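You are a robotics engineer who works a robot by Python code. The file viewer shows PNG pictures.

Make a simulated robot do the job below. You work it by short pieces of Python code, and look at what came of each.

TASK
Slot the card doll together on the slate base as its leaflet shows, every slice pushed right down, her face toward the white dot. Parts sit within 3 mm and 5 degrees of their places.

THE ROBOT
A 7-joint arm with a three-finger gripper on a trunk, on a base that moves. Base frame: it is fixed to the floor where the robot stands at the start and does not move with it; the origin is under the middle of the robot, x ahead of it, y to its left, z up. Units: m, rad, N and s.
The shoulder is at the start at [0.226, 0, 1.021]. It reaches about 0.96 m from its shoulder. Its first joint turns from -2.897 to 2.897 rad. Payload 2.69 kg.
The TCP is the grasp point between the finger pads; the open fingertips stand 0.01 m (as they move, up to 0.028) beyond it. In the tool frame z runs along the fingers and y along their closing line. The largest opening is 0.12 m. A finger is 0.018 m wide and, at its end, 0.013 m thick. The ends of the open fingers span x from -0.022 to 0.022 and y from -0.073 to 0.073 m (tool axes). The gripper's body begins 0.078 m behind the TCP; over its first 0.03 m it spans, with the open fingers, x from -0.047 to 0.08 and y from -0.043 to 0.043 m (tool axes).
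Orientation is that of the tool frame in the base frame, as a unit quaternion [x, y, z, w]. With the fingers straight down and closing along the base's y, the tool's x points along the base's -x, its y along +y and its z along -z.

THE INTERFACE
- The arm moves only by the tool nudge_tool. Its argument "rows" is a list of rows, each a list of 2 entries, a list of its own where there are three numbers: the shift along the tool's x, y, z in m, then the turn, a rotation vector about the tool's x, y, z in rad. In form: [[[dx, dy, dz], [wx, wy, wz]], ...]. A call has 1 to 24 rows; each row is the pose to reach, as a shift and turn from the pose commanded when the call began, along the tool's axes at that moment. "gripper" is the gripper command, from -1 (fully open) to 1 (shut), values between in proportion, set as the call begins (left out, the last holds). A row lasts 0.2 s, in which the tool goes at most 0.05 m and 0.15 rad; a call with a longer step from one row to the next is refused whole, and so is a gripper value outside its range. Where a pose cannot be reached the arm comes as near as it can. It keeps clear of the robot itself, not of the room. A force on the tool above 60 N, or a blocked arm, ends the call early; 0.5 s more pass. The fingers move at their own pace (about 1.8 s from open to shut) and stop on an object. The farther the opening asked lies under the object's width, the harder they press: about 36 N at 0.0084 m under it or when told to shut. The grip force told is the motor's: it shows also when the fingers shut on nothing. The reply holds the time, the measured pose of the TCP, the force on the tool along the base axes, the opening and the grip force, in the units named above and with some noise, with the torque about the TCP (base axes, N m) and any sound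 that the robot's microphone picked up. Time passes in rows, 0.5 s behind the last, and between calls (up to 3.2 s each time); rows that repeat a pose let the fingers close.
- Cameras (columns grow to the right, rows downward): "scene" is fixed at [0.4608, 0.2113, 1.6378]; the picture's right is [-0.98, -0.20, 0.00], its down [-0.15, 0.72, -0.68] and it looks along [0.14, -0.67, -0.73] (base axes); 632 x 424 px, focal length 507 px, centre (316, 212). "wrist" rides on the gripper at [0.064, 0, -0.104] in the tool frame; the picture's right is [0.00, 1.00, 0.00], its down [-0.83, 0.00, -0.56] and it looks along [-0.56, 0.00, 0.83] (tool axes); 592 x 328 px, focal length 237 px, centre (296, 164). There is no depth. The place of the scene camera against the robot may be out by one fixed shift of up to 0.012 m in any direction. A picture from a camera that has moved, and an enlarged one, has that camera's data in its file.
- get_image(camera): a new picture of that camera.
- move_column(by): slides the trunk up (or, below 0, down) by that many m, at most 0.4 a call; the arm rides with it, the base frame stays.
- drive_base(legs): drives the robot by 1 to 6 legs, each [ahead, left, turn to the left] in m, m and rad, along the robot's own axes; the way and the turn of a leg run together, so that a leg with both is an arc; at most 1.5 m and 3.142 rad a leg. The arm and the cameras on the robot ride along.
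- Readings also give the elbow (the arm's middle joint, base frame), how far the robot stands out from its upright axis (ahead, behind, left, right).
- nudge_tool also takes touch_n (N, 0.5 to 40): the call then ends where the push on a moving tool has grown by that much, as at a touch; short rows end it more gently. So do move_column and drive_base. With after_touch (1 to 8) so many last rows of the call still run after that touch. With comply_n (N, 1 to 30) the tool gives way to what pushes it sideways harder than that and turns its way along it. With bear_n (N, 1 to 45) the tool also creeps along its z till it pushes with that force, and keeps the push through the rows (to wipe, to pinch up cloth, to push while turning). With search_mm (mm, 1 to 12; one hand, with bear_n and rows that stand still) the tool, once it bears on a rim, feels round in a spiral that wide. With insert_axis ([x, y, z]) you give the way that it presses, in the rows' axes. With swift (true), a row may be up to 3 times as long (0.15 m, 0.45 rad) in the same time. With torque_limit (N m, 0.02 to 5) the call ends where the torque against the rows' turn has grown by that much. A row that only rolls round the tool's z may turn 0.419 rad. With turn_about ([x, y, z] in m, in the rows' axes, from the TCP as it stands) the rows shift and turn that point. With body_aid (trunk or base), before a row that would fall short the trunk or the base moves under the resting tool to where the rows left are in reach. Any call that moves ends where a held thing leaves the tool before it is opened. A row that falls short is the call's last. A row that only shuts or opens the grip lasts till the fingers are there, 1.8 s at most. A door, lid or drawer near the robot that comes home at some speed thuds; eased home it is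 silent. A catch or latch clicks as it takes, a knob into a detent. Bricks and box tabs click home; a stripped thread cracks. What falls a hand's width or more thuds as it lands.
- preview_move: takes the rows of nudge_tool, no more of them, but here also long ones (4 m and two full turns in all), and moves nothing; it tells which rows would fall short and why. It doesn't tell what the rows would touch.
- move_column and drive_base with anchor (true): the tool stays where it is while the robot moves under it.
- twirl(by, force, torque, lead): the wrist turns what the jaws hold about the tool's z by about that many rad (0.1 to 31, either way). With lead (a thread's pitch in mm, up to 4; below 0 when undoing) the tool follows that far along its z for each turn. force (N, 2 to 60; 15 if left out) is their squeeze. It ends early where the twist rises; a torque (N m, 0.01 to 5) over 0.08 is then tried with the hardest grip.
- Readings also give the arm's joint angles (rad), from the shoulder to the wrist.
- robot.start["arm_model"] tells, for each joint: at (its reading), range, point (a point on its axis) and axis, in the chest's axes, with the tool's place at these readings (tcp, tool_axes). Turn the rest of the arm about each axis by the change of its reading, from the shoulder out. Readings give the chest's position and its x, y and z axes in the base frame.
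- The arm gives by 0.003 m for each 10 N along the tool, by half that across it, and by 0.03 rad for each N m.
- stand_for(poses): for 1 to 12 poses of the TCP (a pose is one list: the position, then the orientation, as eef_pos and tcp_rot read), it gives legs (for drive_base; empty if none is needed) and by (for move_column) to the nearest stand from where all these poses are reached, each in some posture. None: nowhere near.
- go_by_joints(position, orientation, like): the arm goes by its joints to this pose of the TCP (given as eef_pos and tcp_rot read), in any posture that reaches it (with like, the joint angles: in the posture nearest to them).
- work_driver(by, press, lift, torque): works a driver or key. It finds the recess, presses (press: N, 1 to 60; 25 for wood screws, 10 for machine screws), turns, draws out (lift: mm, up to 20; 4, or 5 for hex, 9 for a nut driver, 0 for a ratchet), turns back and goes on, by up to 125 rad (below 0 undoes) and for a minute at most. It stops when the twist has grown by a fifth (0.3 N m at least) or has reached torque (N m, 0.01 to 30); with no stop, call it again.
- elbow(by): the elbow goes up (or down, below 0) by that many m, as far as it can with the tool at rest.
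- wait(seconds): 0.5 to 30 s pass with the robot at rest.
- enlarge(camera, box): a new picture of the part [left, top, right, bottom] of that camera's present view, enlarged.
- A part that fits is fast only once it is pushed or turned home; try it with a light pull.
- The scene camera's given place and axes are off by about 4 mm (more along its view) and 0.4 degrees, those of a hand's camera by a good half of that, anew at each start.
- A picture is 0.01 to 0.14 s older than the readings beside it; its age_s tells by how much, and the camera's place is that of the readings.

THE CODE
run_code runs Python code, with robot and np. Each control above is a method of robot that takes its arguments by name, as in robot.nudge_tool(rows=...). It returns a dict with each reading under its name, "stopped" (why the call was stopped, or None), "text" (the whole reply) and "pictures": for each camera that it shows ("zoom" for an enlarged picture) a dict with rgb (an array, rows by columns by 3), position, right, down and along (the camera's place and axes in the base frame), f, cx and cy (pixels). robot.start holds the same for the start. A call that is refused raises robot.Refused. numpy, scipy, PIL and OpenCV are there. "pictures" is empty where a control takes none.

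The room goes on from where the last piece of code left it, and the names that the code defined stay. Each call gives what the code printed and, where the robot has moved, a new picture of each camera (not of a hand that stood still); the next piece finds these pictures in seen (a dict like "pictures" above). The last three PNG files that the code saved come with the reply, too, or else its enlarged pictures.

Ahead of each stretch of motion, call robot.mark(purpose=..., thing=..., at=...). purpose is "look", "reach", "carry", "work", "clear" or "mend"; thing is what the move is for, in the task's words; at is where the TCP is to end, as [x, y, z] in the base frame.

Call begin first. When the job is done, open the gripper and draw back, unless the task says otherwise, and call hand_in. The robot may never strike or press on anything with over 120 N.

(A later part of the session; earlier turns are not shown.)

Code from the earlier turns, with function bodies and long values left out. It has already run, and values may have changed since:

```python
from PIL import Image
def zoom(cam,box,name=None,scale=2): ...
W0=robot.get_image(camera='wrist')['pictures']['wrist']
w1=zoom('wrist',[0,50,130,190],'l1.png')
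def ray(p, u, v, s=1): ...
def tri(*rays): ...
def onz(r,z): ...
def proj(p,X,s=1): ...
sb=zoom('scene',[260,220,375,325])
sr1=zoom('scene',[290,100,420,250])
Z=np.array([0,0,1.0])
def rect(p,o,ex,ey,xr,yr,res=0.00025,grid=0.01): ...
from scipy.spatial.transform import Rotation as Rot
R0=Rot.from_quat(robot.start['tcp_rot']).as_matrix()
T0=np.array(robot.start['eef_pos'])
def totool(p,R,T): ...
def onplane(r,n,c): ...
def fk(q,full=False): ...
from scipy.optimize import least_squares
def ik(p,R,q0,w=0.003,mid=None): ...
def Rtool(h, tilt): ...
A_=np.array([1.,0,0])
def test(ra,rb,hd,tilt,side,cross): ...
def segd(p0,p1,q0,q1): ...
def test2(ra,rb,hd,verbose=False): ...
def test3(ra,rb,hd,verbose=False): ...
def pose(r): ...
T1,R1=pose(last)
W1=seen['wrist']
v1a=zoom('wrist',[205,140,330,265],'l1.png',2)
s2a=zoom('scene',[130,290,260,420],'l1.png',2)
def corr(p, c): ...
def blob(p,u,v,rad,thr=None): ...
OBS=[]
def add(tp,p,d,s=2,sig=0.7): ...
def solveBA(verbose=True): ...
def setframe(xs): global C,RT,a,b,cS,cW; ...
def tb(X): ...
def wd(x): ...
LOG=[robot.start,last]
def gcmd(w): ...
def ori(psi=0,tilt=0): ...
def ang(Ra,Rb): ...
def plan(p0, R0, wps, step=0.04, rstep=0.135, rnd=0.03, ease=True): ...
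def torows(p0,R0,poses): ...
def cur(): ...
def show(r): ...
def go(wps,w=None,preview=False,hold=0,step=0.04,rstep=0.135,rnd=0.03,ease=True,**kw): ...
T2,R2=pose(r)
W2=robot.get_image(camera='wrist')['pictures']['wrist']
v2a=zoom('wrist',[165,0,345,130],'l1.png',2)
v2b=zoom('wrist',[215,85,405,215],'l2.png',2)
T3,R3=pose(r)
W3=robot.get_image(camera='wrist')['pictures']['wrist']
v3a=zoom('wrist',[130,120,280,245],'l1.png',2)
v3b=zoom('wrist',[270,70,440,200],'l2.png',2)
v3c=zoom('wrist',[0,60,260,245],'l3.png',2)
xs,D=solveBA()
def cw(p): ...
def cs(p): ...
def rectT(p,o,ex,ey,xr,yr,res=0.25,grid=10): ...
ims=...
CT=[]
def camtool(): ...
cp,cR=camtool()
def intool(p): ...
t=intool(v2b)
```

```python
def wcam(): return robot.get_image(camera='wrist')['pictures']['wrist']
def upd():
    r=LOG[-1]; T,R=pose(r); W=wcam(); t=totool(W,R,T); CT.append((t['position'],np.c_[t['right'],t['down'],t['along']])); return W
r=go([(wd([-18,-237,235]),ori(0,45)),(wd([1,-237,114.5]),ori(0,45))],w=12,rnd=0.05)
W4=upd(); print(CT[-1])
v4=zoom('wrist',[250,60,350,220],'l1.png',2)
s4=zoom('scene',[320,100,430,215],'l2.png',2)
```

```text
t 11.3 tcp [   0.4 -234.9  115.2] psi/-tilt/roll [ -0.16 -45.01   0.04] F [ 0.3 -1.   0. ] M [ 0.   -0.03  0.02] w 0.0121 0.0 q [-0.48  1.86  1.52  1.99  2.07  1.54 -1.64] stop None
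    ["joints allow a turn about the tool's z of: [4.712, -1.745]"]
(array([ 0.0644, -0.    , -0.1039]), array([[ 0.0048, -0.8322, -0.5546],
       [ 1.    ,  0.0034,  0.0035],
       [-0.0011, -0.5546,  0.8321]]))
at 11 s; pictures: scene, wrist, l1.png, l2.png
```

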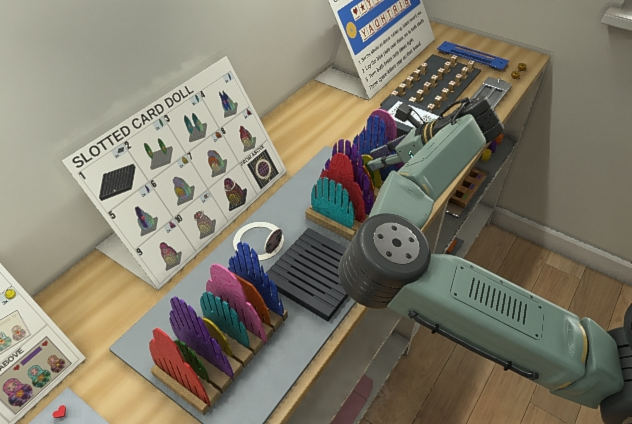

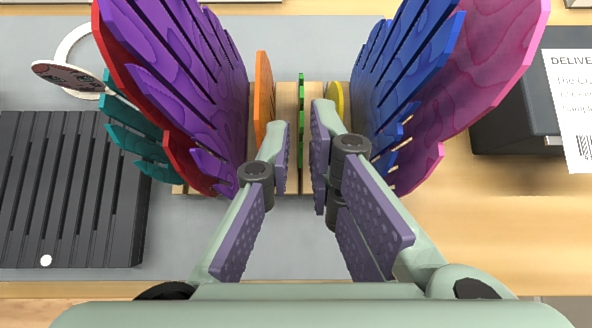

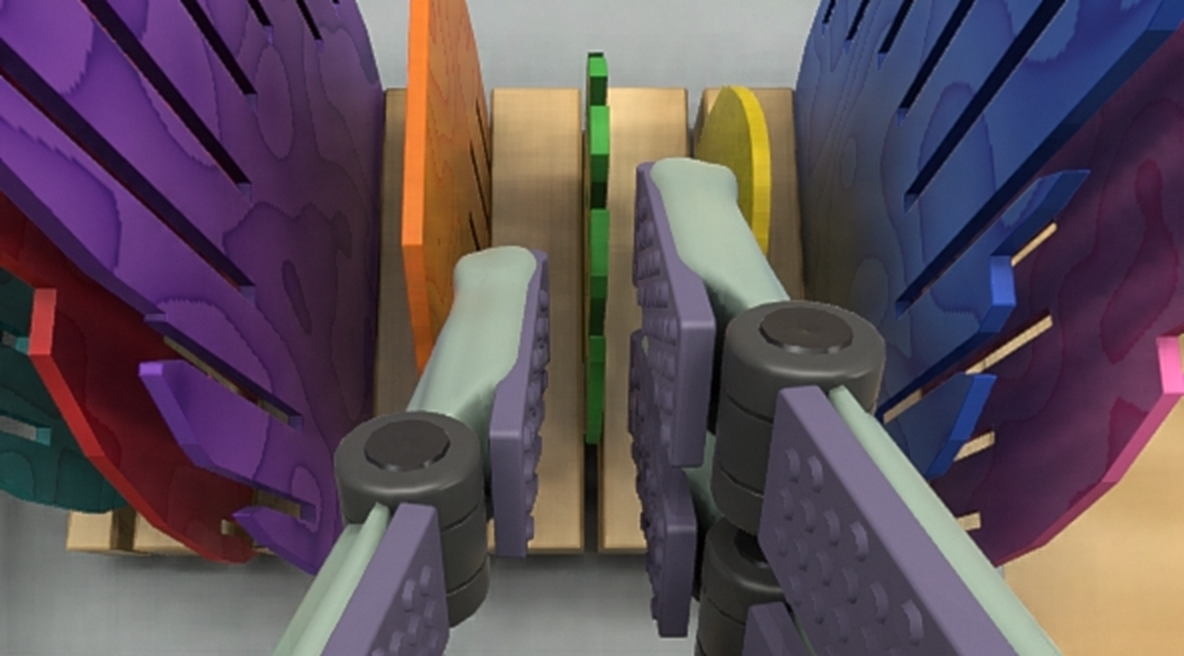

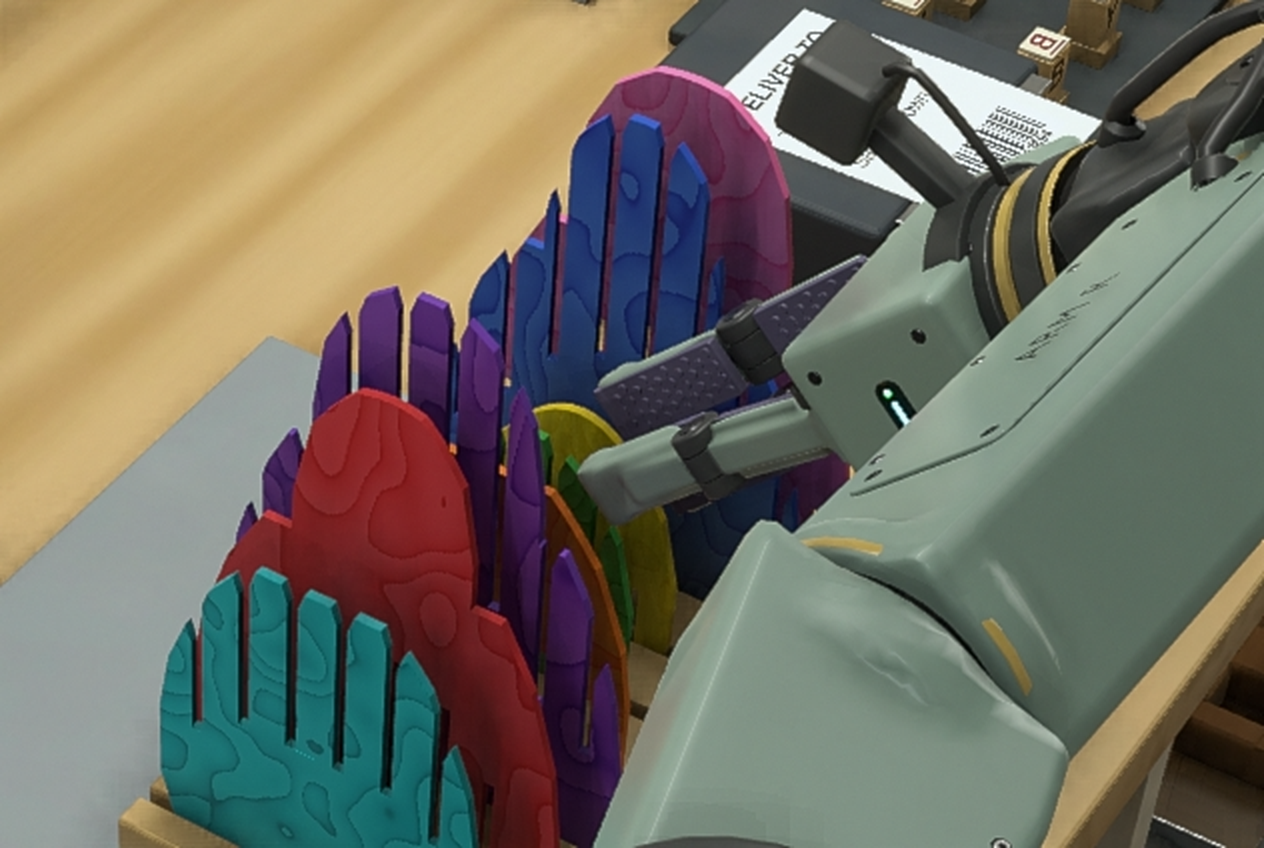

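```python
cp=np.array([0.0637,0,-0.1045]); cR=camtool()[1]
def tcpof(W):
    Rm=np.c_[W['right'],W['down'],W['along']]; U,_,Vt=np.linalg.svd(Rm); Rm=U@Vt
    R=Rm@cR.T; return W['position']-R@cp,R
def cur(): return tcpof(wcam())
def eul(R): return Rot.from_matrix(RT.T@R@Rtool(A_,0).T).as_euler('ZYX',degrees=True)
for W in (W2,W3,W4):
    T,R=tcpof(W); print(tb(T),eul(R))
def pz(p,u,v,z,s=2): return tb(onz(ray(p,u,v,s),C[2]+z/1000))
q=cw(v4); print(tb(q['position']))
for v,z in (((599,210),93),((599,275),93),((600,106),88),((596,338),72),((597,55),72),((591,548),1.5),((586,92),1.5),((413,240),101),((757,130),81)):
    print(v,pz(q,*v,z))
print('thick',pz(q,590,240,93)-pz(q,608,240,93), 'groove',pz(q,584,530,1.5)-pz(q,599,530,1.5))
print('dot',pz(cw(W4),*blob(W4,46,260,9),0,1))
ims=[rectT(cw(W4),[50,bb,0],[1,0,0],[0,0,1],(-80,80),(-20,190),0.3) for bb in (-182.5,-291.5)]
Image.fromarray(np.hstack(ims)).save('l2.png')
```

```text
[-128.0538   -9.7728  251.5945] [-91.6286   0.6325  19.9979]
[ -17.3703 -128.4843  249.8979] [  0.3861 -45.0964   0.0517]
[   1.314  -234.9135  115.2762] [ -0.1988 -45.0537   0.0533]
[ -25.0637 -231.8041  235.8011]
(599, 210) [  37.6281 -236.2092   93.    ]
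(599, 275) [  26.9123 -236.1083   93.    ]
(600, 106) [  58.2191 -236.7026   88.    ]
(596, 338) [  22.9593 -236.1068   72.    ]
(597, 55) [  77.5743 -236.7743   72.    ]
(591, 548) [  -8.678  -236.2973    1.5   ]
(586, 92) [ 110.9977 -235.9139    1.5   ]
(413, 240) [  29.509  -208.5784  101.    ]
(757, 130) [  57.5557 -264.053    81.    ]
thick [0.0099 2.8045 0.    ] groove [0.0162 3.6135 0.    ]
dot [-69.7501   1.768    0.    ]
at 11 s; pictures: l2.png
```

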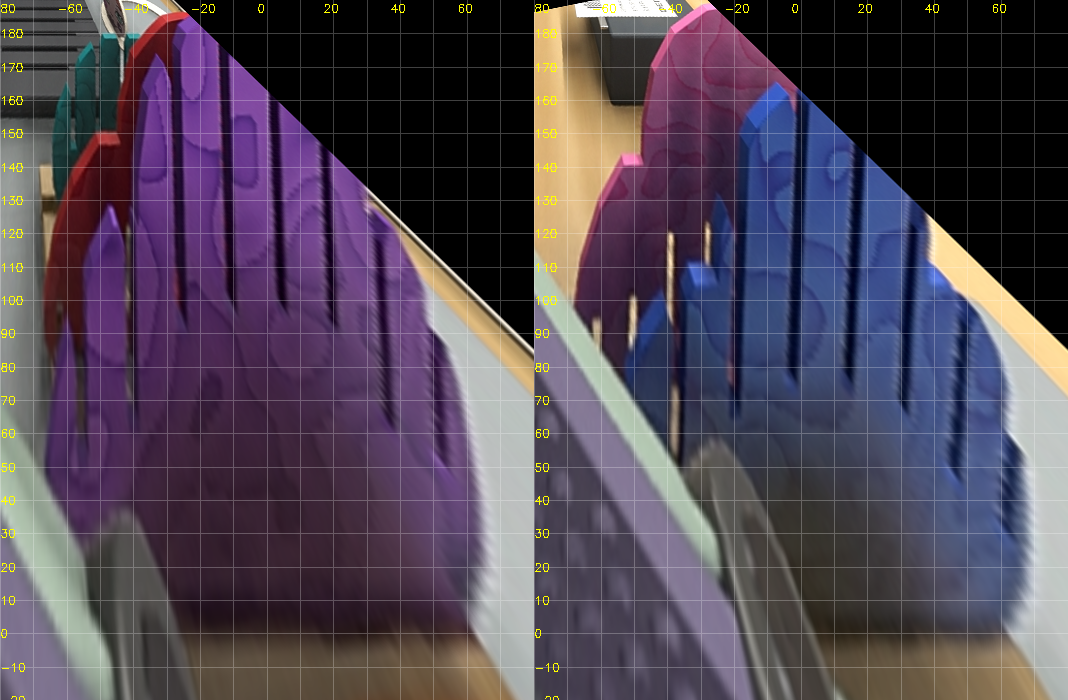

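```python
def show(r):
    T,R=cur(); e=eul(R)
    print('t',r['time_s'],'tcp',tb(T).round(1),'psi/-tilt/roll',e.round(2),'F',(np.array(r['force'])@RT).round(1),'M',(np.array(r['torque'])@RT).round(2),'w',r['gripper_width'],r['grip_force'],'q',np.round(r['joint angles'],2),'stop',r['stopped'])
    ex=[l for l in r['text'].split('\n') if l.split(':')[0] not in ('time_s','eef_pos','tcp_rot','force','torque','gripper_width','grip_force','joint angles','elbow','trunk travel left (down, up)','robot x, y, heading','stands out','chest position','chest axes',"joints allow a turn about the tool's z of")]
    if ex: print('   ',ex)
def grip(w,n=1,**kw):
    r=robot.nudge_tool(rows=[[[0,0,0],[0,0,0]]]*n,gripper=gcmd(w),**kw); LOG.append(r); show(r); return r
v4b=zoom('wrist',[0,100,160,275])
r=go([(wd([29.2,-236.3,86.3]),ori(0,45))],step=0.02)
W5=upd()
v5=zoom('wrist',[250,60,350,220],'l1.png',2)
```

```text
t 12.6 tcp [  28.4 -236.7   85.3] psi/-tilt/roll [ -0.17 -45.08   0.06] F [ 0.7 -0.3  0.7] M [0.02 0.02 0.  ] w 0.0121 0.2 q [-0.46  1.82  1.58  1.92  2.13  1.48 -1.62] stop None
at 13 s; pictures: scene, wrist, l1.png
```

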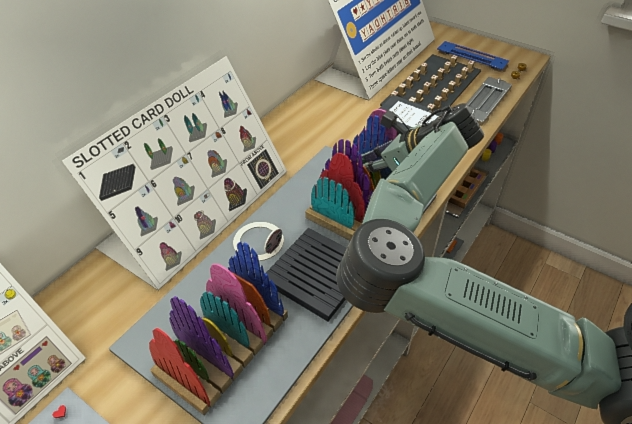

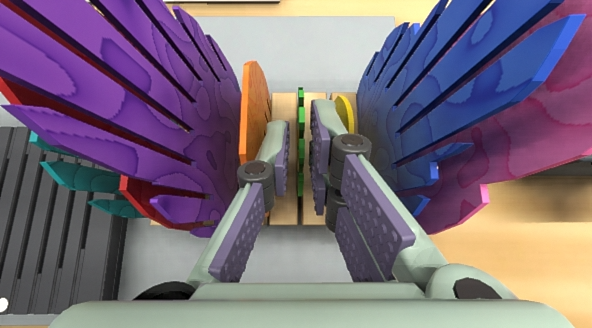

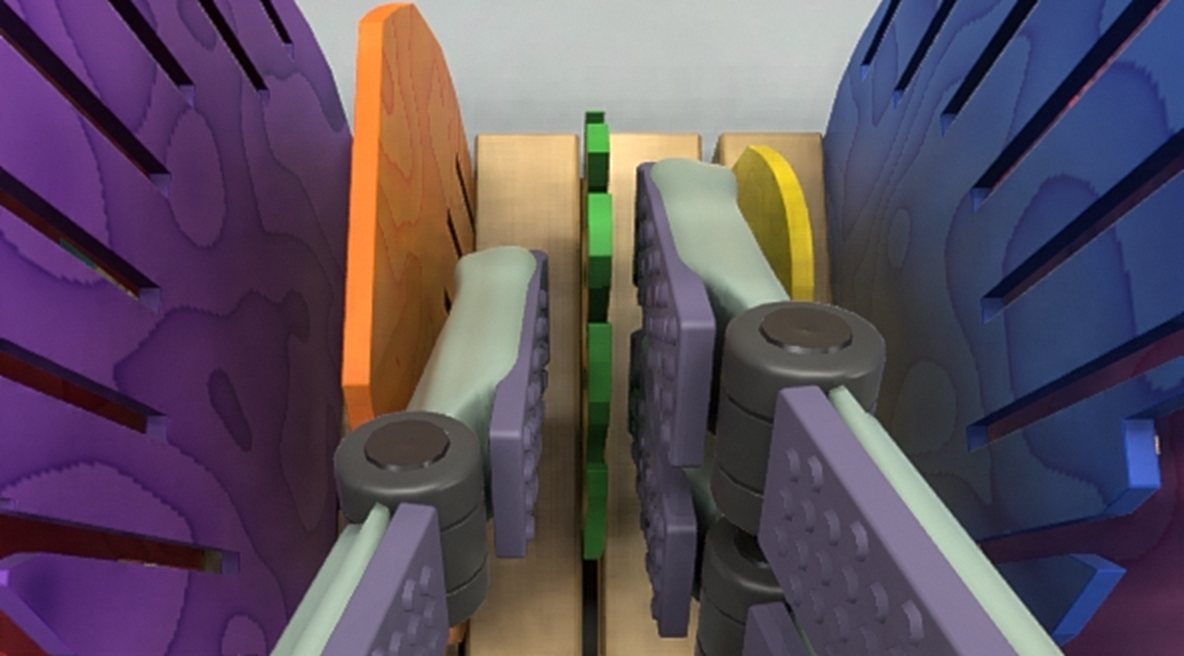

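```python
q=cw(v5); print(tb(q['position']))
for v,z in (((600,195),93),((600,256),93),((598,153),88),((599,325),88),((595,466),72),((595,112),72),((589,640),1.5),((588,136),1.5)):
    print(v,pz(q,*v,z))
t=intool(v5)
print(onplane(ray(t,547,255,2),[0,0,1],0.0245),onplane(ray(t,638,166,2),[0,0,1],0.0245),onplane(ray(t,632,335,2),[0,0,1],0.0245))
print('knuckles',onplane(ray(t,406,444,2),[1,0,0],0.010),onplane(ray(t,806,327,2),[1,0,0],0.023))
print('green',onplane(ray(t,600,256,2),[0,0,1],0.008))
```

```text
[   1.9718 -233.6523  205.8028]
(600, 195) [  53.555  -237.2341   93.    ]
(600, 256) [  45.5503 -237.1615   93.    ]
(598, 153) [  61.7256 -237.1843   88.    ]
(599, 325) [  38.2819 -237.1073   88.    ]
(595, 466) [  22.7663 -236.8377   72.    ]
(595, 112) [  76.4835 -237.2713   72.    ]
(589, 640) [  -2.4369 -236.9908    1.5   ]
(588, 136) [ 109.7901 -237.5344    1.5   ]
[ 0.0098 -0.0066  0.0245] [0.0227 0.0059 0.0245] [-0.0031  0.0059  0.0245]
knuckles [ 0.01   -0.02   -0.0227] [ 0.023   0.0192 -0.022 ]
green [0.017  0.0004 0.008 ]
at 13 s; pictures: none, as the robot has not moved
```

```python
print(tb(LOG[-1]['eef_pos']))
r=grip(0)
print(tb(LOG[-1]['eef_pos']))
W6=upd()
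v6=zoom('wrist',[250,60,350,220],'l1.png',2)
```

```text
[  27.3743 -236.4747   86.6845]
t 13.5 tcp [  28.7 -236.4   85.3] psi/-tilt/roll [ -0.07 -45.05  -0.08] F [-0.2  0.7 -0.6] M [-0.01  0.01 -0.03] w 0.0029 33.3 q [-0.46  1.82  1.58  1.92  2.13  1.48 -1.62] stop None
    ['mean force: [0.0, 0.06, -0.24]']
[  27.8884 -236.1497   86.7845]
at 14 s; pictures: scene, wrist, l1.png
```

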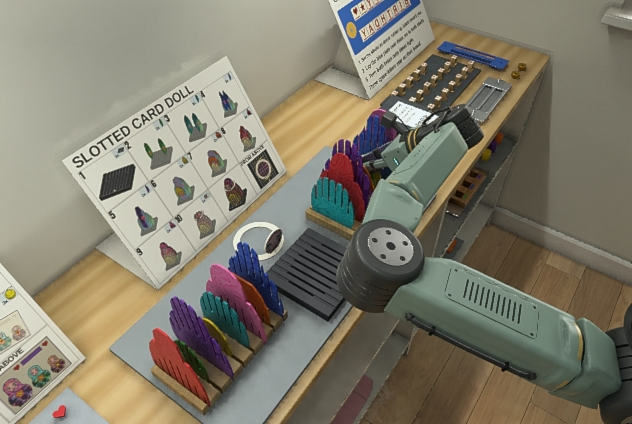

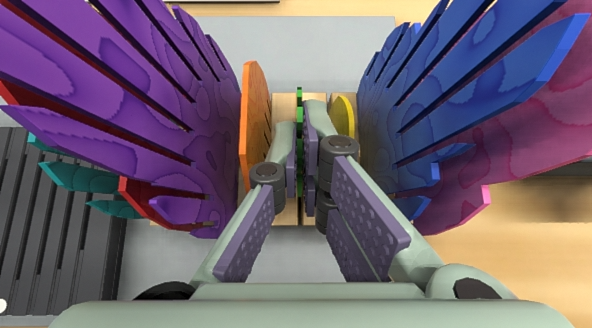

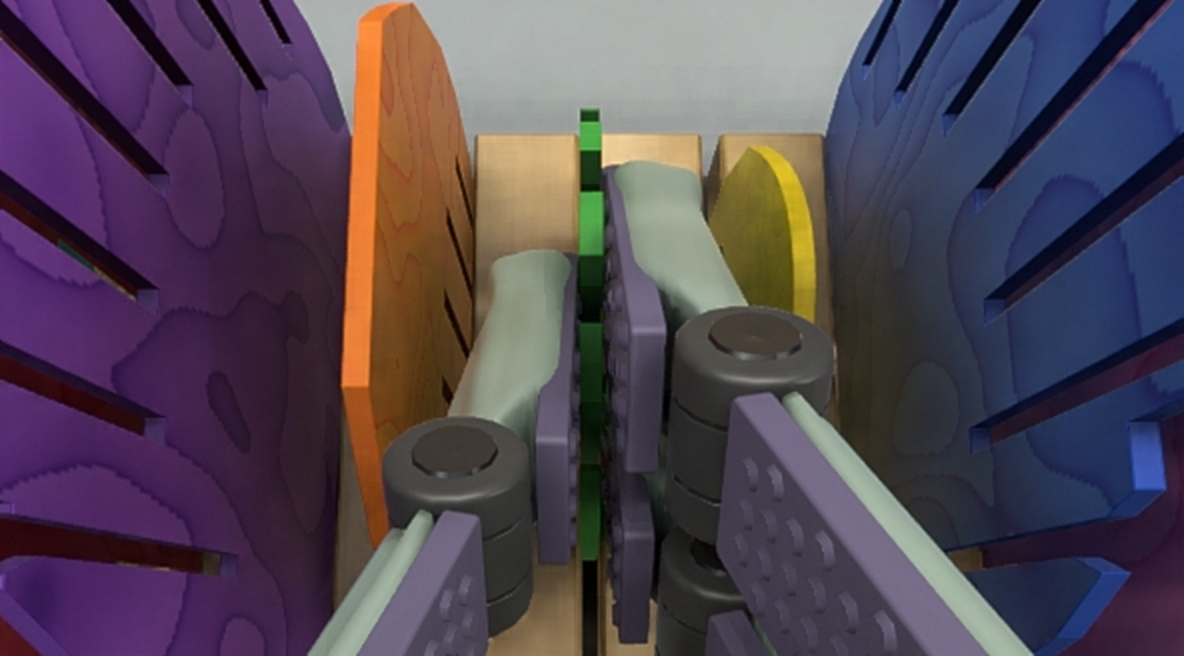

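```python
robot.mark(purpose='carry',thing='green slice',at=[float(x) for x in wd([-21.4,-56,88])])
R45=ori(0,45)
go([(wd([28.5,-236.4,120]),R45),(wd([-85,-236.4,146]),R45),(wd([-85,-85,146]),R45),(wd([-21.4,-56,111]),R45)],preview=True,rnd=[0.012,0.02,0.03])
r=go([(wd([28.5,-236.4,120]),R45),(wd([-85,-236.4,146]),R45),(wd([-85,-85,146]),R45),(wd([-21.4,-56,111]),R45)],rnd=[0.012,0.02,0.03],step=0.03)
W7=upd()
v7=zoom('wrist',[220,50,380,220],'l1.png',2)
s7=zoom('scene',[270,170,400,320],'l2.png',2)
```

```text
11 every row is in reach
t 16.7 tcp [-21.5 -55.4 111.8] psi/-tilt/roll [ -0.08 -44.85   0.48] F [ 0.3 -0.2  0. ] M [ 0.04 -0.02  0.  ] w 0.0029 32.9 q [-1.02  1.76  1.38  2.31  2.08  1.46 -1.44] stop None
at 17 s; pictures: scene, wrist, l1.png, l2.png
```

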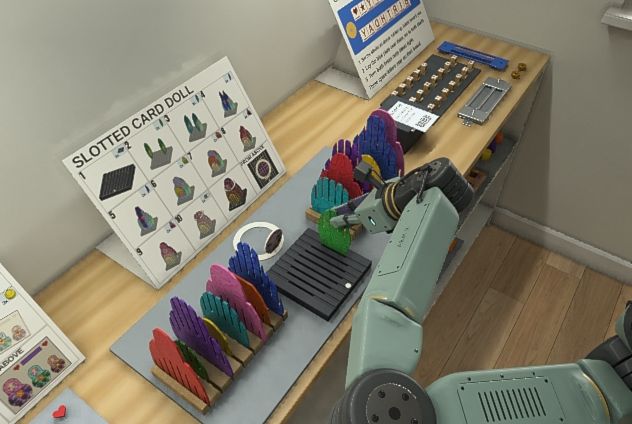

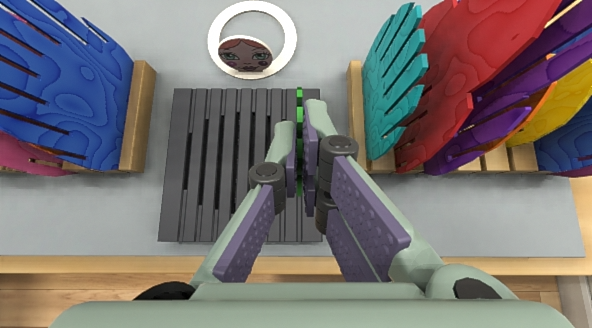

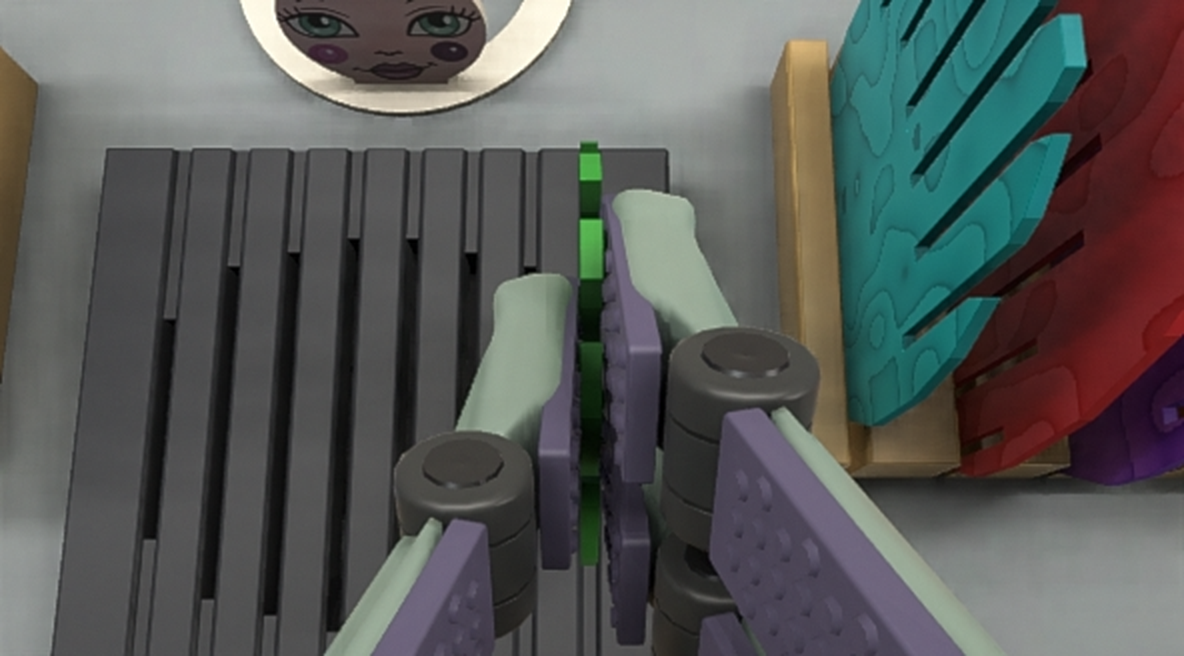

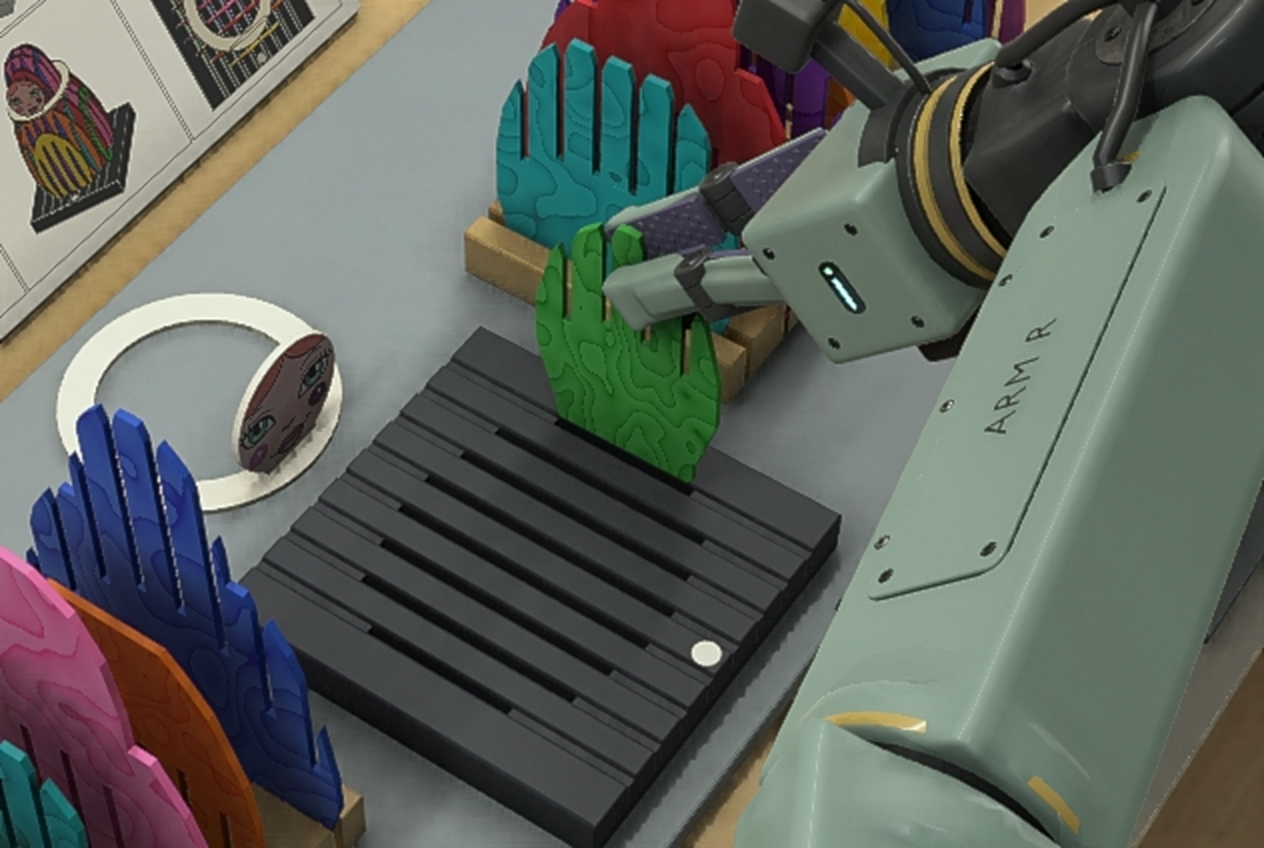

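```python
s7=zoom('scene',[290,205,380,275])
v7=zoom('wrist',[150,80,340,250])
im1=rectT(cs(s7),[0,-54.5,0],[1,0,0],[0,0,1],(-50,50),(-15,135),0.15,5)
im2=rectT(cw(v7),[0,0,-0.5],[0,-1,0],[1,0,0],(-80,80),(-80,80),0.16,8)
Image.fromarray(im1).save('l1.png');Image.fromarray(im2).save('l2.png')
print(tb(LOG[-1]['eef_pos']),eul(pose(LOG[-1])[1]))
```

```text
[-22.6358 -56.6896 111.3845] [  0.025  -44.7746   0.2995]
at 17 s; pictures: l1.png, l2.png
```

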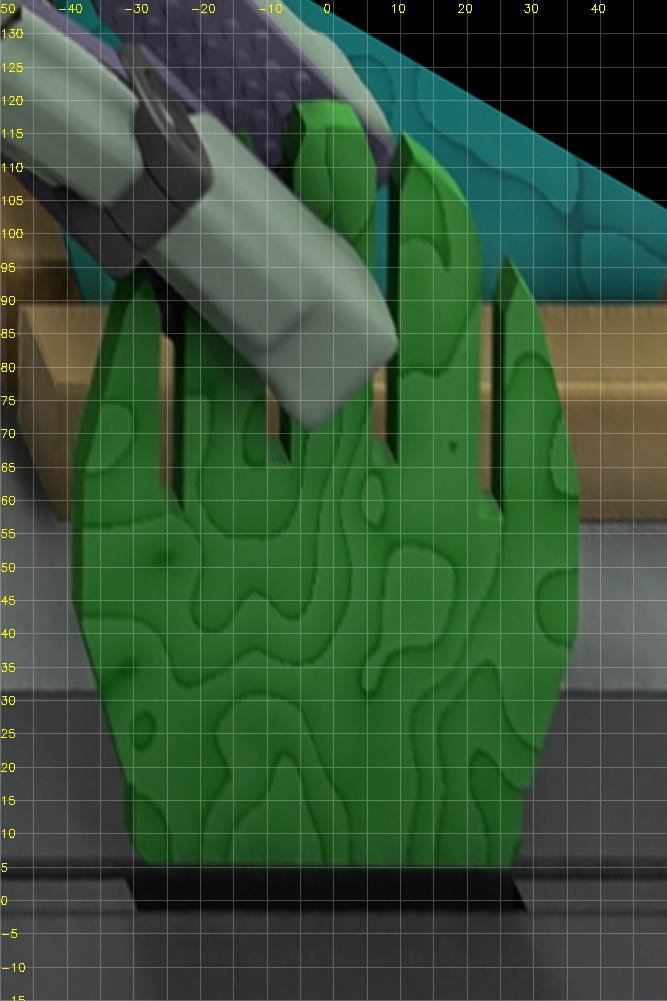

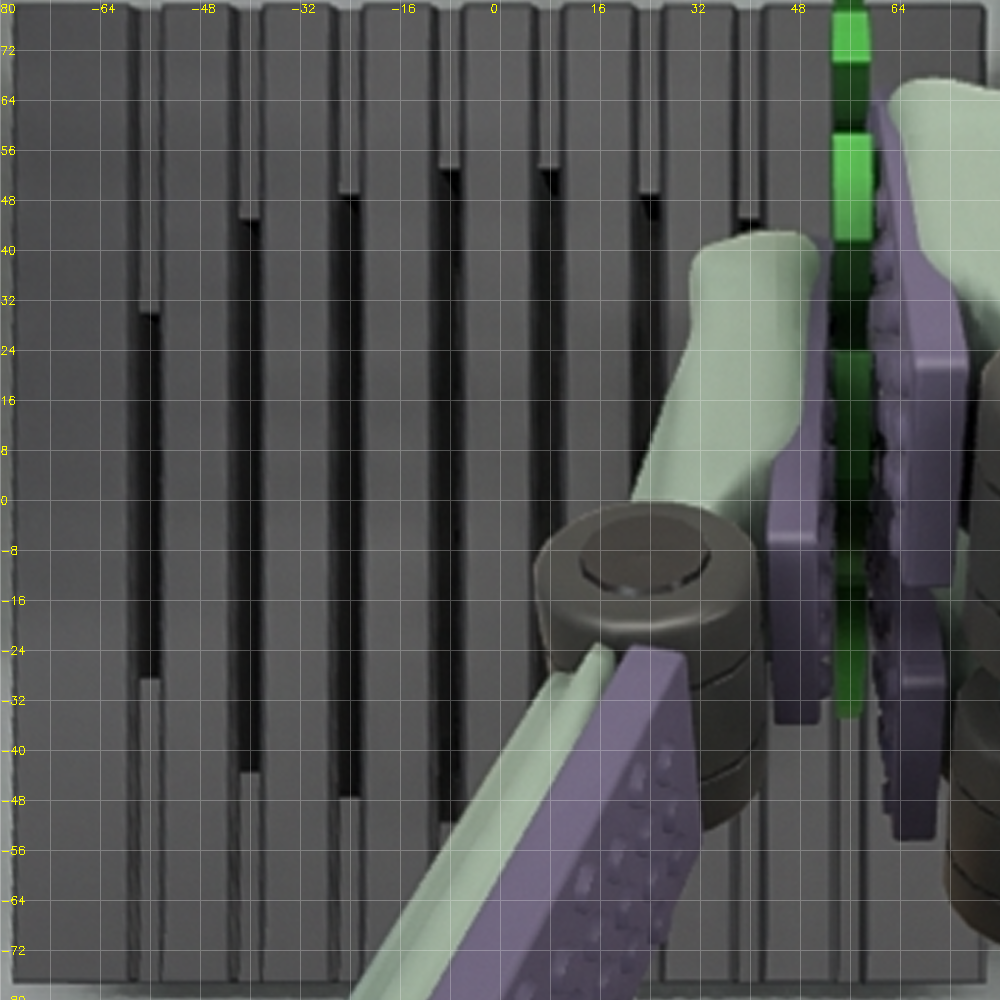

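```python
from scipy.ndimage import map_coordinates, gaussian_filter1d
GB=np.array([8,24,40,56.]); GL=np.array([52.3,48.3,44.3,29.4]); ZF=-1.2
def samp(p,X):
    uv=proj(p,X)-0.5
    ok=(uv[...,0]>1)&(uv[...,0]<p['rgb'].shape[1]-2)&(uv[...,1]>1)&(uv[...,1]<p['rgb'].shape[0]-2)
    return np.stack([map_coordinates(p['rgb'][...,k].astype(float),[uv[...,1],uv[...,0]],order=3,mode='nearest') for k in range(3)],-1),ok.all()
def peak(x,y):
    i=int(np.argmax(y))
    if i==0 or i==len(y)-1: return None,0
    d=(y[i-1]-y[i+1])/(2*(y[i-1]-2*y[i]+y[i+1])); return x[i]+d*(x[1]-x[0]),y[i]
def grooveends(q,rng=2.5):
    out={}
    for i in range(4):
      for sb_ in(1,-1):
        for sa in(1,-1):
            b0=sb_*GB[i]; a0=sa*GL[i]
            db=np.arange(-rng-3,rng+3.01,0.1); da=np.arange(-rng-2,rng+7.01,0.1)
            G=np.stack(np.broadcast_arrays(a0+sa*da[:,None],b0+db[None,:],ZF),-1)
            I,ok=samp(q,wd(G))
            if not ok: continue
            g=I.mean(2)
            if (I.max(2)-I.min(2)).max()>22 or g.max()>170: continue
            prof=g[da>rng+1].mean(0); gr=gaussian_filter1d(prof,2,order=1)*10
            k=17; resp=gr[:-2*k]-gr[2*k:]; bc,s1=peak(db[k:-k],resp)
            if bc is None: continue
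            prof=g[:,np.abs(db-bc)<1.0].mean(1); gr=gaussian_filter1d(prof,2,order=1)*10
            ac,s2=peak(da,gr)
            if ac is None or abs(ac)>rng+0.5 or s2<10: continue
            out[(i,sb_,sa)]=(a0+sa*ac,b0+bc,s1,s2)
    return out
VIEWS={'v1':('w',v1a),'v2':('w',v2a),'v3':('w',v3a),'v4':('w',v4b),'v7':('w',v7),'w1':('w',w1),'sb':('s',sb)}
GE={}
for n,(tp,p) in VIEWS.items():
    q=cw(p) if tp=='w' else cs(p); e=grooveends(q)
    GE[n]={k:proj(q,wd([v[0],v[1],ZF])) for k,v in e.items()}
    print(n,len(e),[(k,round(v[0]-k[2]*GL[k[0]],2),round(v[1]-k[1]*GB[k[0]],2)) for k,v in e.items()].__repr__().replace('np.float64',''))
```

```text
v1 16 [((0, 1, 1), (0.08), (0.1)), ((0, 1, -1), (0.11), (0.07)), ((0, -1, 1), (0.14), (0.08)), ((0, -1, -1), (0.12), (0.08)), ((1, 1, 1), (0.16), (0.16)), ((1, 1, -1), (0.03), (0.09)), ((1, -1, 1), (-0.01), (0.07)), ((1, -1, -1), (0.07), (0.04)), ((2, 1, 1), (0.01), (0.19)), ((2, 1, -1), (0.04), (0.15)), ((2, -1, 1), (0.01), (0.04)), ((2, -1, -1), (0.06), (0.03)), ((3, 1, 1), (-0.06), (0.24)), ((3, 1, -1), (0.17), (0.16)), ((3, -1, 1), (-0.24), (-0.01)), ((3, -1, -1), (0.04), (-0.01))]
v2 16 [((0, 1, 1), (0.42), (0.3)), ((0, 1, -1), (0.08), (0.13)), ((0, -1, 1), (0.44), (0.19)), ((0, -1, -1), (0.13), (0.02)), ((1, 1, 1), (0.42), (0.39)), ((1, 1, -1), (0.25), (0.21)), ((1, -1, 1), (0.4), (0.1)), ((1, -1, -1), (0.13), (-0.01)), ((2, 1, 1), (0.33), (0.34)), ((2, 1, -1), (0.25), (0.27)), ((2, -1, 1), (0.4), (0.1)), ((2, -1, -1), (0.22), (-0.02)), ((3, 1, 1), (0.18), (0.43)), ((3, 1, -1), (0.25), (0.38)), ((3, -1, 1), (0.3), (0.01)), ((3, -1, -1), (0.33), (-0.08))]
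v3 11 [((0, 1, 1), (-0.12), (0.15)), ((0, 1, -1), (-0.31), (0.03)), ((0, -1, 1), (-0.09), (0.12)), ((1, 1, 1), (-0.22), (0.17)), ((1, 1, -1), (-0.28), (0.03)), ((1, -1, 1), (-0.19), (0.14)), ((2, 1, 1), (-0.3), (0.17)), ((2, 1, -1), (-0.3), (0.02)), ((2, -1, 1), (-0.07), (0.13)), ((3, 1, 1), (-0.44), (0.15)), ((3, 1, -1), (-0.22), (0.06))]
v4 7 [((0, -1, 1), (1.85), (0.98)), ((1, 1, 1), (1.89), (0.63)), ((1, -1, 1), (1.83), (0.96)), ((2, 1, 1), (1.75), (0.68)), ((2, 1, -1), (1.57), (0.85)), ((3, 1, 1), (1.74), (0.69)), ((3, -1, -1), (1.52), (1.02))]
v7 10 [((0, 1, 1), (1.07), (0.39)), ((0, 1, -1), (0.78), (0.63)), ((0, -1, 1), (1.09), (0.25)), ((1, 1, 1), (1.01), (0.34)), ((1, 1, -1), (0.82), (0.35)), ((1, -1, 1), (1.08), (0.25)), ((2, 1, 1), (0.98), (0.42)), ((2, 1, -1), (0.78), (0.38)), ((3, 1, 1), (0.81), (0.46)), ((3, 1, -1), (0.94), (0.44))]
w1 4 [((1, 1, 1), (-0.84), (-0.59)), ((2, 1, 1), (-0.74), (-0.76)), ((3, 1, 1), (-0.83), (-0.93)), ((3, 1, -1), (-0.46), (-0.86))]
sb 16 [((0, 1, 1), (-0.43), (0.01)), ((0, 1, -1), (-0.03), (0.06)), ((0, -1, 1), (-0.46), (0.02)), ((0, -1, -1), (-0.08), (0.08)), ((1, 1, 1), (-0.4), (0.0)), ((1, 1, -1), (-0.05), (0.04)), ((1, -1, 1), (-0.44), (0.06)), ((1, -1, -1), (-0.15), (0.09)), ((2, 1, 1), (-0.36), (-0.03)), ((2, 1, -1), (-0.05), (0.03)), ((2, -1, 1), (-0.43), (0.07)), ((2, -1, -1), (-0.17), (0.08)), ((3, 1, 1), (-0.34), (-0.03)), ((3, 1, -1), (0.03), (-0.01)), ((3, -1, 1), (-0.51), (0.11)), ((3, -1, -1), (-0.11), (0.09))]
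at 17 s; pictures: none, as the robot has not moved
```

```python
def avgpose(W,r):
    T1_,R1_=tcpof(W); T2_,R2_=pose(r)
    return (T1_+T2_)/2, Rot.from_matrix(np.array([R1_,R1_,R2_])).mean().as_matrix()
POSES={}  # key: camera position tuple -> (T,R)
def key(p): return tuple(np.round(p['position'],4))
for W,r in ((W0,LOG[0]),(W1,LOG[1]),(W2,LOG[2]),(W3,LOG[3]),(W4,LOG[4]),(W5,LOG[5]),(W6,LOG[6]),(W7,LOG[7])):
    POSES[key(W)]=avgpose(W,r); print(tb(POSES[key(W)][0]), tb(pose(r)[0])-tb(tcpof(W)[0]))
GOBS=[]
for n,(tp,p) in VIEWS.items():
    for k,uv in GE[n].items(): GOBS.append((tp,{x:y for x,y in p.items() if x!='rgb'},k,uv[0],uv[1],0.2))
add('w',v4b,dict(dot=blob(v4b,*proj(cw(v4b),wd([-70,1.5,0])),16)),1,0.2)
def mount(p,c):
    q={k:p[k] for k in('f','cx','cy')}; q['position']=cp; q['right'],q['down'],q['along']=cR.T; return corr(q,c)
def place(m,T,R):
    q=dict(m); q['position']=T+R@m['position']
    for k in('right','down','along'): q[k]=R@m[k]
    return q
FING=[(v2b,(468,185),(615,76),(606,287)),(v5,(547,255),(638,166),(632,335))]
def BA2(x0=None):
    names=sorted({o[2] for o in OBS}); names=[n for n in names if sum(o[2]==n for o in OBS)>=2 or n[0]=='b' or n=='dot']
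    obs=[o for o in OBS if o[2] in names]+GOBS
    free=[n for n in names if not(n[0]=='b' or n=='dot')]
    keys=sorted({key(o[1]) for o in obs if o[0]=='w'})
    n0=25; n1=n0+3*len(free)
    x0=np.r_[xs[:20],GL/1000,0.016,np.concatenate([D[n] for n in free]),np.zeros(6*len(keys))]
    def pts(x):
        c=x[12:15];y=x[15];aa=np.array([np.cos(y),np.sin(y),0]);bb=np.cross(Z,aa)
        Dd={n:x[n0+3*i:n0+3+3*i] for i,n in enumerate(free)}
        for n in names:
            if n[0]=='b': Dd[n]=c+aa*x[16]*(1 if n[1]=='B' else -1)+bb*x[17]*(1 if n[2]=='L' else -1)-Z*x[18]*(len(n)==4)
        Dd['dot']=c+aa*x[19]+Z*0.0002
        for i in range(4):
            for s1 in(1,-1):
                for s2 in(1,-1): Dd[(i,s1,s2)]=c+aa*s2*x[20+i]+bb*s1*(i+0.5)*x[24]+Z*ZF/1000
        return Dd
    groups={}
    for o in obs: groups.setdefault((o[0],key(o[1]),o[1]['f'],o[1]['cx'],o[1]['cy']),[]).append(o)
    def f(x):
        Dd=pts(x); r=[]
        for g,os_ in groups.items():
            p=os_[0][1]
            if g[0]=='s': q=corr(p,x[:6])
            else:
                j=n1+6*keys.index(g[1]); T,R=POSES[g[1]]
                q=place(mount(p,x[6:12]),T+x[j:j+3],Rot.from_rotvec(x[j+3:j+6]).as_matrix()@R)
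            r.append(((proj(q,np.array([Dd[o[2]] for o in os_]))-np.array([o[3:5] for o in os_]))/np.array([[o[5]] for o in os_])).ravel())
        for p,s,d1,d2 in FING:
            m=mount(p,x[6:12]); ys=[onplane(ray(m,*v,2),[0,0,1],0.025)[1] for v in (s,d1,d2)]
            r.append([(ys[0]+(ys[1]+ys[2])/2)/2/0.0002,(ys[1]-ys[2])/0.0002])
        m=mount(v5,x[6:12]); r.append([(onplane(ray(m,406,444,2),[1,0,0],0.010)[1]+onplane(ray(m,806,327,2),[1,0,0],0.023)[1])/2/0.0006])
        r+=[x[:3]/0.009,x[3:6]/0.005,x[6:9]/0.0025,x[9:12]/0.004]
        e=x[n1:].reshape(-1,6); r+=[(e[:,:3]/0.0005).ravel(),(e[:,3:]/0.001).ravel()]
        return np.concatenate(r)
    s=least_squares(f,x0,loss='soft_l1',f_scale=2,x_scale=0.001)
    sd=np.sqrt(np.diag(np.linalg.inv(s.jac.T@s.jac)))
    print('scene',s.x[:6]*1000,sd[:6]*1000);print('wrist',s.x[6:12]*1000,sd[6:12]*1000);print('base',s.x[12:25]*1000,np.degrees(s.x[15]),sd[12:25]*1000)
    print((s.x[n1:].reshape(-1,6)*1000).round(2)); print('rms',np.sqrt(np.mean(s.fun**2)))
    return s.x,pts(s.x)
xs2,D2=BA2()
```

```text
[-222.0444  383.2641  205.87  ] [ 0.0806 -0.7484  0.0289]
[-207.567    66.1815  205.6616] [-0.0754  0.3541 -0.7543]
[-127.7089   -9.7679  251.1395] [ 0.6899  0.0098 -0.91  ]
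[ -16.9278 -128.9984  249.9412] [ 0.8851 -1.0283  0.0866]
[   0.8372 -234.927   115.2304] [-0.9535 -0.0271 -0.0918]
[  27.895  -236.6039   85.9881] [-1.0414  0.2583  1.3927]
[  28.2717 -236.26     86.0301] [-0.7666  0.2207  1.5088]
[-22.0901 -56.0297 111.5799] [-1.0914 -1.3198 -0.3909]
scene [-3.5525  2.8325  4.5588  7.0623 -6.8197  0.6871] [1.6281 1.4517 1.3565 1.1807 1.71   1.1393]
wrist [-2.3484 -1.6977 -1.9933 -2.952  -2.7259  6.077 ] [0.1808 0.6603 1.4902 0.8674 0.8185 1.3675]
base [ 590.7002 -377.1887  833.147  -400.327    77.4525   77.28     18.7984  -70.686    52.1547   48.1618   44.1571   29.2063   15.9587] -22.937046071229517 [0.7662 0.3023 1.6791 1.3453 0.1639 0.1524 0.3535 0.1298 0.0882 0.0819 0.075  0.0539 0.024 ]
[[-0.38 -0.23  0.18 -0.28 -0.65  0.23]
 [-0.16 -0.09 -0.32 -0.43  0.62 -0.15]
 [ 0.36  0.04  0.06  0.14 -0.31  1.35]
 [-0.43  0.1  -0.53  1.08 -1.08  1.1 ]
 [ 0.21  0.04  0.    0.01  0.46 -1.82]
 [ 0.36  0.13  0.67  0.45 -0.23 -0.48]]
rms 0.6811994607392865
at 17 s; pictures: none, as the robot has not moved
```

```python
GOBS_bak=list(GOBS)
import inspect
_ls=least_squares
def least_squares_p(f,x0,**kw):
    return _ls(lambda x:np.r_[f(x),(x[24]-0.016)/0.000003],x0,**kw)
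least_squares=least_squares_p
xs2,D2=BA2()
least_squares=_ls
xs,D=xs2,{k:v for k,v in D2.items()}; setframe(xs); GL=xs[20:24]*1000
for n in D:
    if isinstance(n,str): print(n,tb(D[n]).round(1))
def cur():
    W=wcam(); 
    if key(W) not in POSES: POSES[key(W)]=avgpose(W,LOG[-1])
    return POSES[key(W)]
def cw(p,TR=None):
    T,R=TR if TR is not None else POSES[key(p)]
    q=place(mount(p,cW),T,R); q['rgb']=p.get('rgb'); return q
def localize(p,extra=None,verbose=True):
    T,R=POSES[key(p)]; q=cw(p); e=grooveends(q)
    X=[wd([k[2]*GL[k[0]],k[1]*GB[k[0]],ZF]) for k in e]; U=[proj(q,wd([v[0],v[1],ZF])) for v in e.values()]
    for x_,u_ in (extra or []): X.append(wd(x_)); U.append(u_)
    if not X: print('no features'); return T,R
    X=np.array(X);U=np.array(U)
    def f(x): return np.r_[((proj(cw(p,(T+x[:3],Rot.from_rotvec(x[3:]).as_matrix()@R)),X)-U)/0.25).ravel(),x[:3]/0.0005,x[3:]/0.001]
    s=least_squares(f,np.zeros(6),loss='soft_l1',f_scale=2,x_scale=0.001)
    Tn,Rn=T+s.x[:3],Rot.from_rotvec(s.x[3:]).as_matrix()@R
    if verbose: print('loc n',len(X),'rms',np.sqrt(np.mean(s.fun**2)).round(2),'tcp',tb(Tn).round(2),eul(Rn).round(2),'shift',(s.x[:3]@RT*1000).round(2))
    return Tn,Rn
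T7,R7=localize(v7)
q=cw(v7,(T7,R7)); print('cam',tb(q['position']))
print('tool plane at z=0', tb(T7+R7@np.array([0,0,0])) , tb(T7-Z*0.11)[1]-0.11*1000*(RT.T@R7[:,1])[2]/(RT.T@R7[:,1])[1]*-1)
im1=rectT(cs(s7),[0,-54.5,0],[1,0,0],[0,0,1],(-50,50),(-15,135),0.15,5)
im2=rectT(q,[0,0,-1.2],[0,-1,0],[1,0,0],(32,80),(-80,80),0.16,8)
Image.fromarray(np.hstack([im1,im2])).save('l1.png')
print(tb(cur()[0]))
```

```text
scene [-3.8665  3.4714  3.518   7.1152 -7.1937  0.3154] [1.6252 1.3983 1.2145 1.178  1.697  1.1202]
wrist [-2.3112 -2.231  -1.1808 -3.0394 -2.4164  5.5271] [0.1796 0.5771 1.3991 0.873  0.8003 1.3334]
base [ 591.4073 -377.3658  831.5726 -399.7921   77.6415   77.4657   18.812   -70.8607   52.2851   48.2823   44.2663   29.2782   15.9994] -22.906397864655823 [0.6378 0.286  1.3805 1.3112 0.1211 0.1065 0.3506 0.0798 0.0439 0.0415 0.0391 0.0337 0.003 ]
[[-0.36 -0.15  0.28 -0.26 -0.71  0.18]
 [-0.17 -0.2  -0.14 -0.51  0.53 -0.26]
 [ 0.43  0.42 -0.01  0.34 -0.46  1.7 ]
 [-0.48 -0.26 -0.72  1.03 -1.21  1.13]
 [ 0.2  -0.01  0.09  0.04  0.39 -1.81]
 [ 0.36  0.21  0.43  0.48 -0.2  -0.45]]
rms 0.6879686584936084
matBL [213.3 344.4 -20.3]
r1B [ 109.6 -111.3    3. ]
r1Bb [ 110.  -111.3  -19.4]
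r1F [  -9.7 -111.4    1.8]
r1Fb [  -9.7 -111.1  -19.1]
r2B [110.2 111.6   1.2]
r2EB [109.7 334.6   1.4]
r2EF [-10.4 334.9  -0.5]
r2EFb [ -8.2 334.3 -21.3]
r2F [ -9.7 110.9   1.1]
r2Fb [ -9.4 111.3 -19.2]
bBL [77.6 77.5  0. ]
bBR [ 77.6 -77.5   0. ]
bFL [-77.6  77.5   0. ]
bFLb [-77.6  77.5 -18.8]
bFR [-77.6 -77.5   0. ]
bFRb [-77.6 -77.5 -18.8]
dot [-70.9  -0.    0.2]
loc n 10 rms 0.36 tcp [-21.64 -55.34 110.93] [ -0.04 -44.82   0.45] shift [0.23 0.41 0.41]
cam [-48.1733 -53.8088 231.5429]
tool plane at z=0 [-21.6408 -55.3427 110.9294] -54.73606959753212
Traceback (most recent call last):
  File "code36", line 35, in <module>
    Image.fromarray(np.hstack([im1,im2])).save('l1.png')
                    ~~~~~~~~~^^^^^^^^^^^
ValueError: all the input array dimensions except for the concatenation axis must match exactly, but along dimension 0, the array at index 0 has size 1001 and the array at index 1 has size 1000
at 17 s; pictures: none, as the robot has not moved
```

```python
def rel(ds,w=None,dR=None,hold=0,**kw):
    # ds: list of shifts (table frame, mm) from the commanded pose; dR: list of rotvecs (deg, table frame)
    T,R=cur(); rows=[]
    for i,d in enumerate(ds):
        rv=np.zeros(3) if dR is None else R.T@RT@np.radians(dR[i])
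        rows.append([[float(x) for x in R.T@RT@np.array(d,float)/1000],[float(x) for x in rv]])
    rows+=[rows[-1]]*hold
    if w is not None: kw['gripper']=gcmd(w)
    r=robot.nudge_tool(rows=rows,**kw); LOG.append(r); show(r); return r
robot.mark(purpose='work',thing='green slice',at=[float(x) for x in wd([-21.4,-56,92])])
r=rel([[0.2,-0.6,-z] for z in (2,4,6,8,10,12,14,16,17.5,19,20.5)],touch_n=6)
print(r['text'])
v8=zoom('wrist',[220,50,380,220],'l1.png',2)
s8=zoom('scene',[290,205,380,275])
Image.fromarray(rectT(cs(s8),[0,-54.5,0],[1,0,0],[0,0,1],(-50,50),(-15,135),0.15,5)).save('l2.png')
```

```text
t 19.1 tcp [-22.1 -56.1  92.3] psi/-tilt/roll [  0.03 -45.21   0.44] F [1.5 0.5 5.9] M [ 0.01 -0.13  0.01] w 0.0029 32.9 q [-1.02  1.74  1.43  2.32  2.14  1.45 -1.46] stop None
time_s: 19.1
eef_pos: [0.5492, -0.4204, 0.9237]
tcp_rot: [0.905, -0.182, 0.377, 0.074]
force: [1.6, -0.1, 5.9]
torque: [-0.04, -0.12, 0.01]
gripper_width: 0.0029
grip_force: 32.9
joint angles: [-1.018, 1.737, 1.429, 2.323, 2.136, 1.454, -1.464]
elbow: [0.4469, 0.0024, 1.0855]
joints allow a turn about the tool's z of: [4.538, -2.094]
trunk travel left (down, up): [-0.598, 0.015]
robot x, y, heading: [-0.0782, -0.0381, -0.492]
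stands out: [0.767, 0.306, 0.348, 0.306]
chest position: [0.0328, -0.0984, 1.0235]
chest axes: [[0.8818, -0.4716, 0.0002], [0.4716, 0.8818, 0.0], [-0.0001, 0.0001, 1.0]]
at 19 s; pictures: scene, wrist, l1.png, l2.png
```

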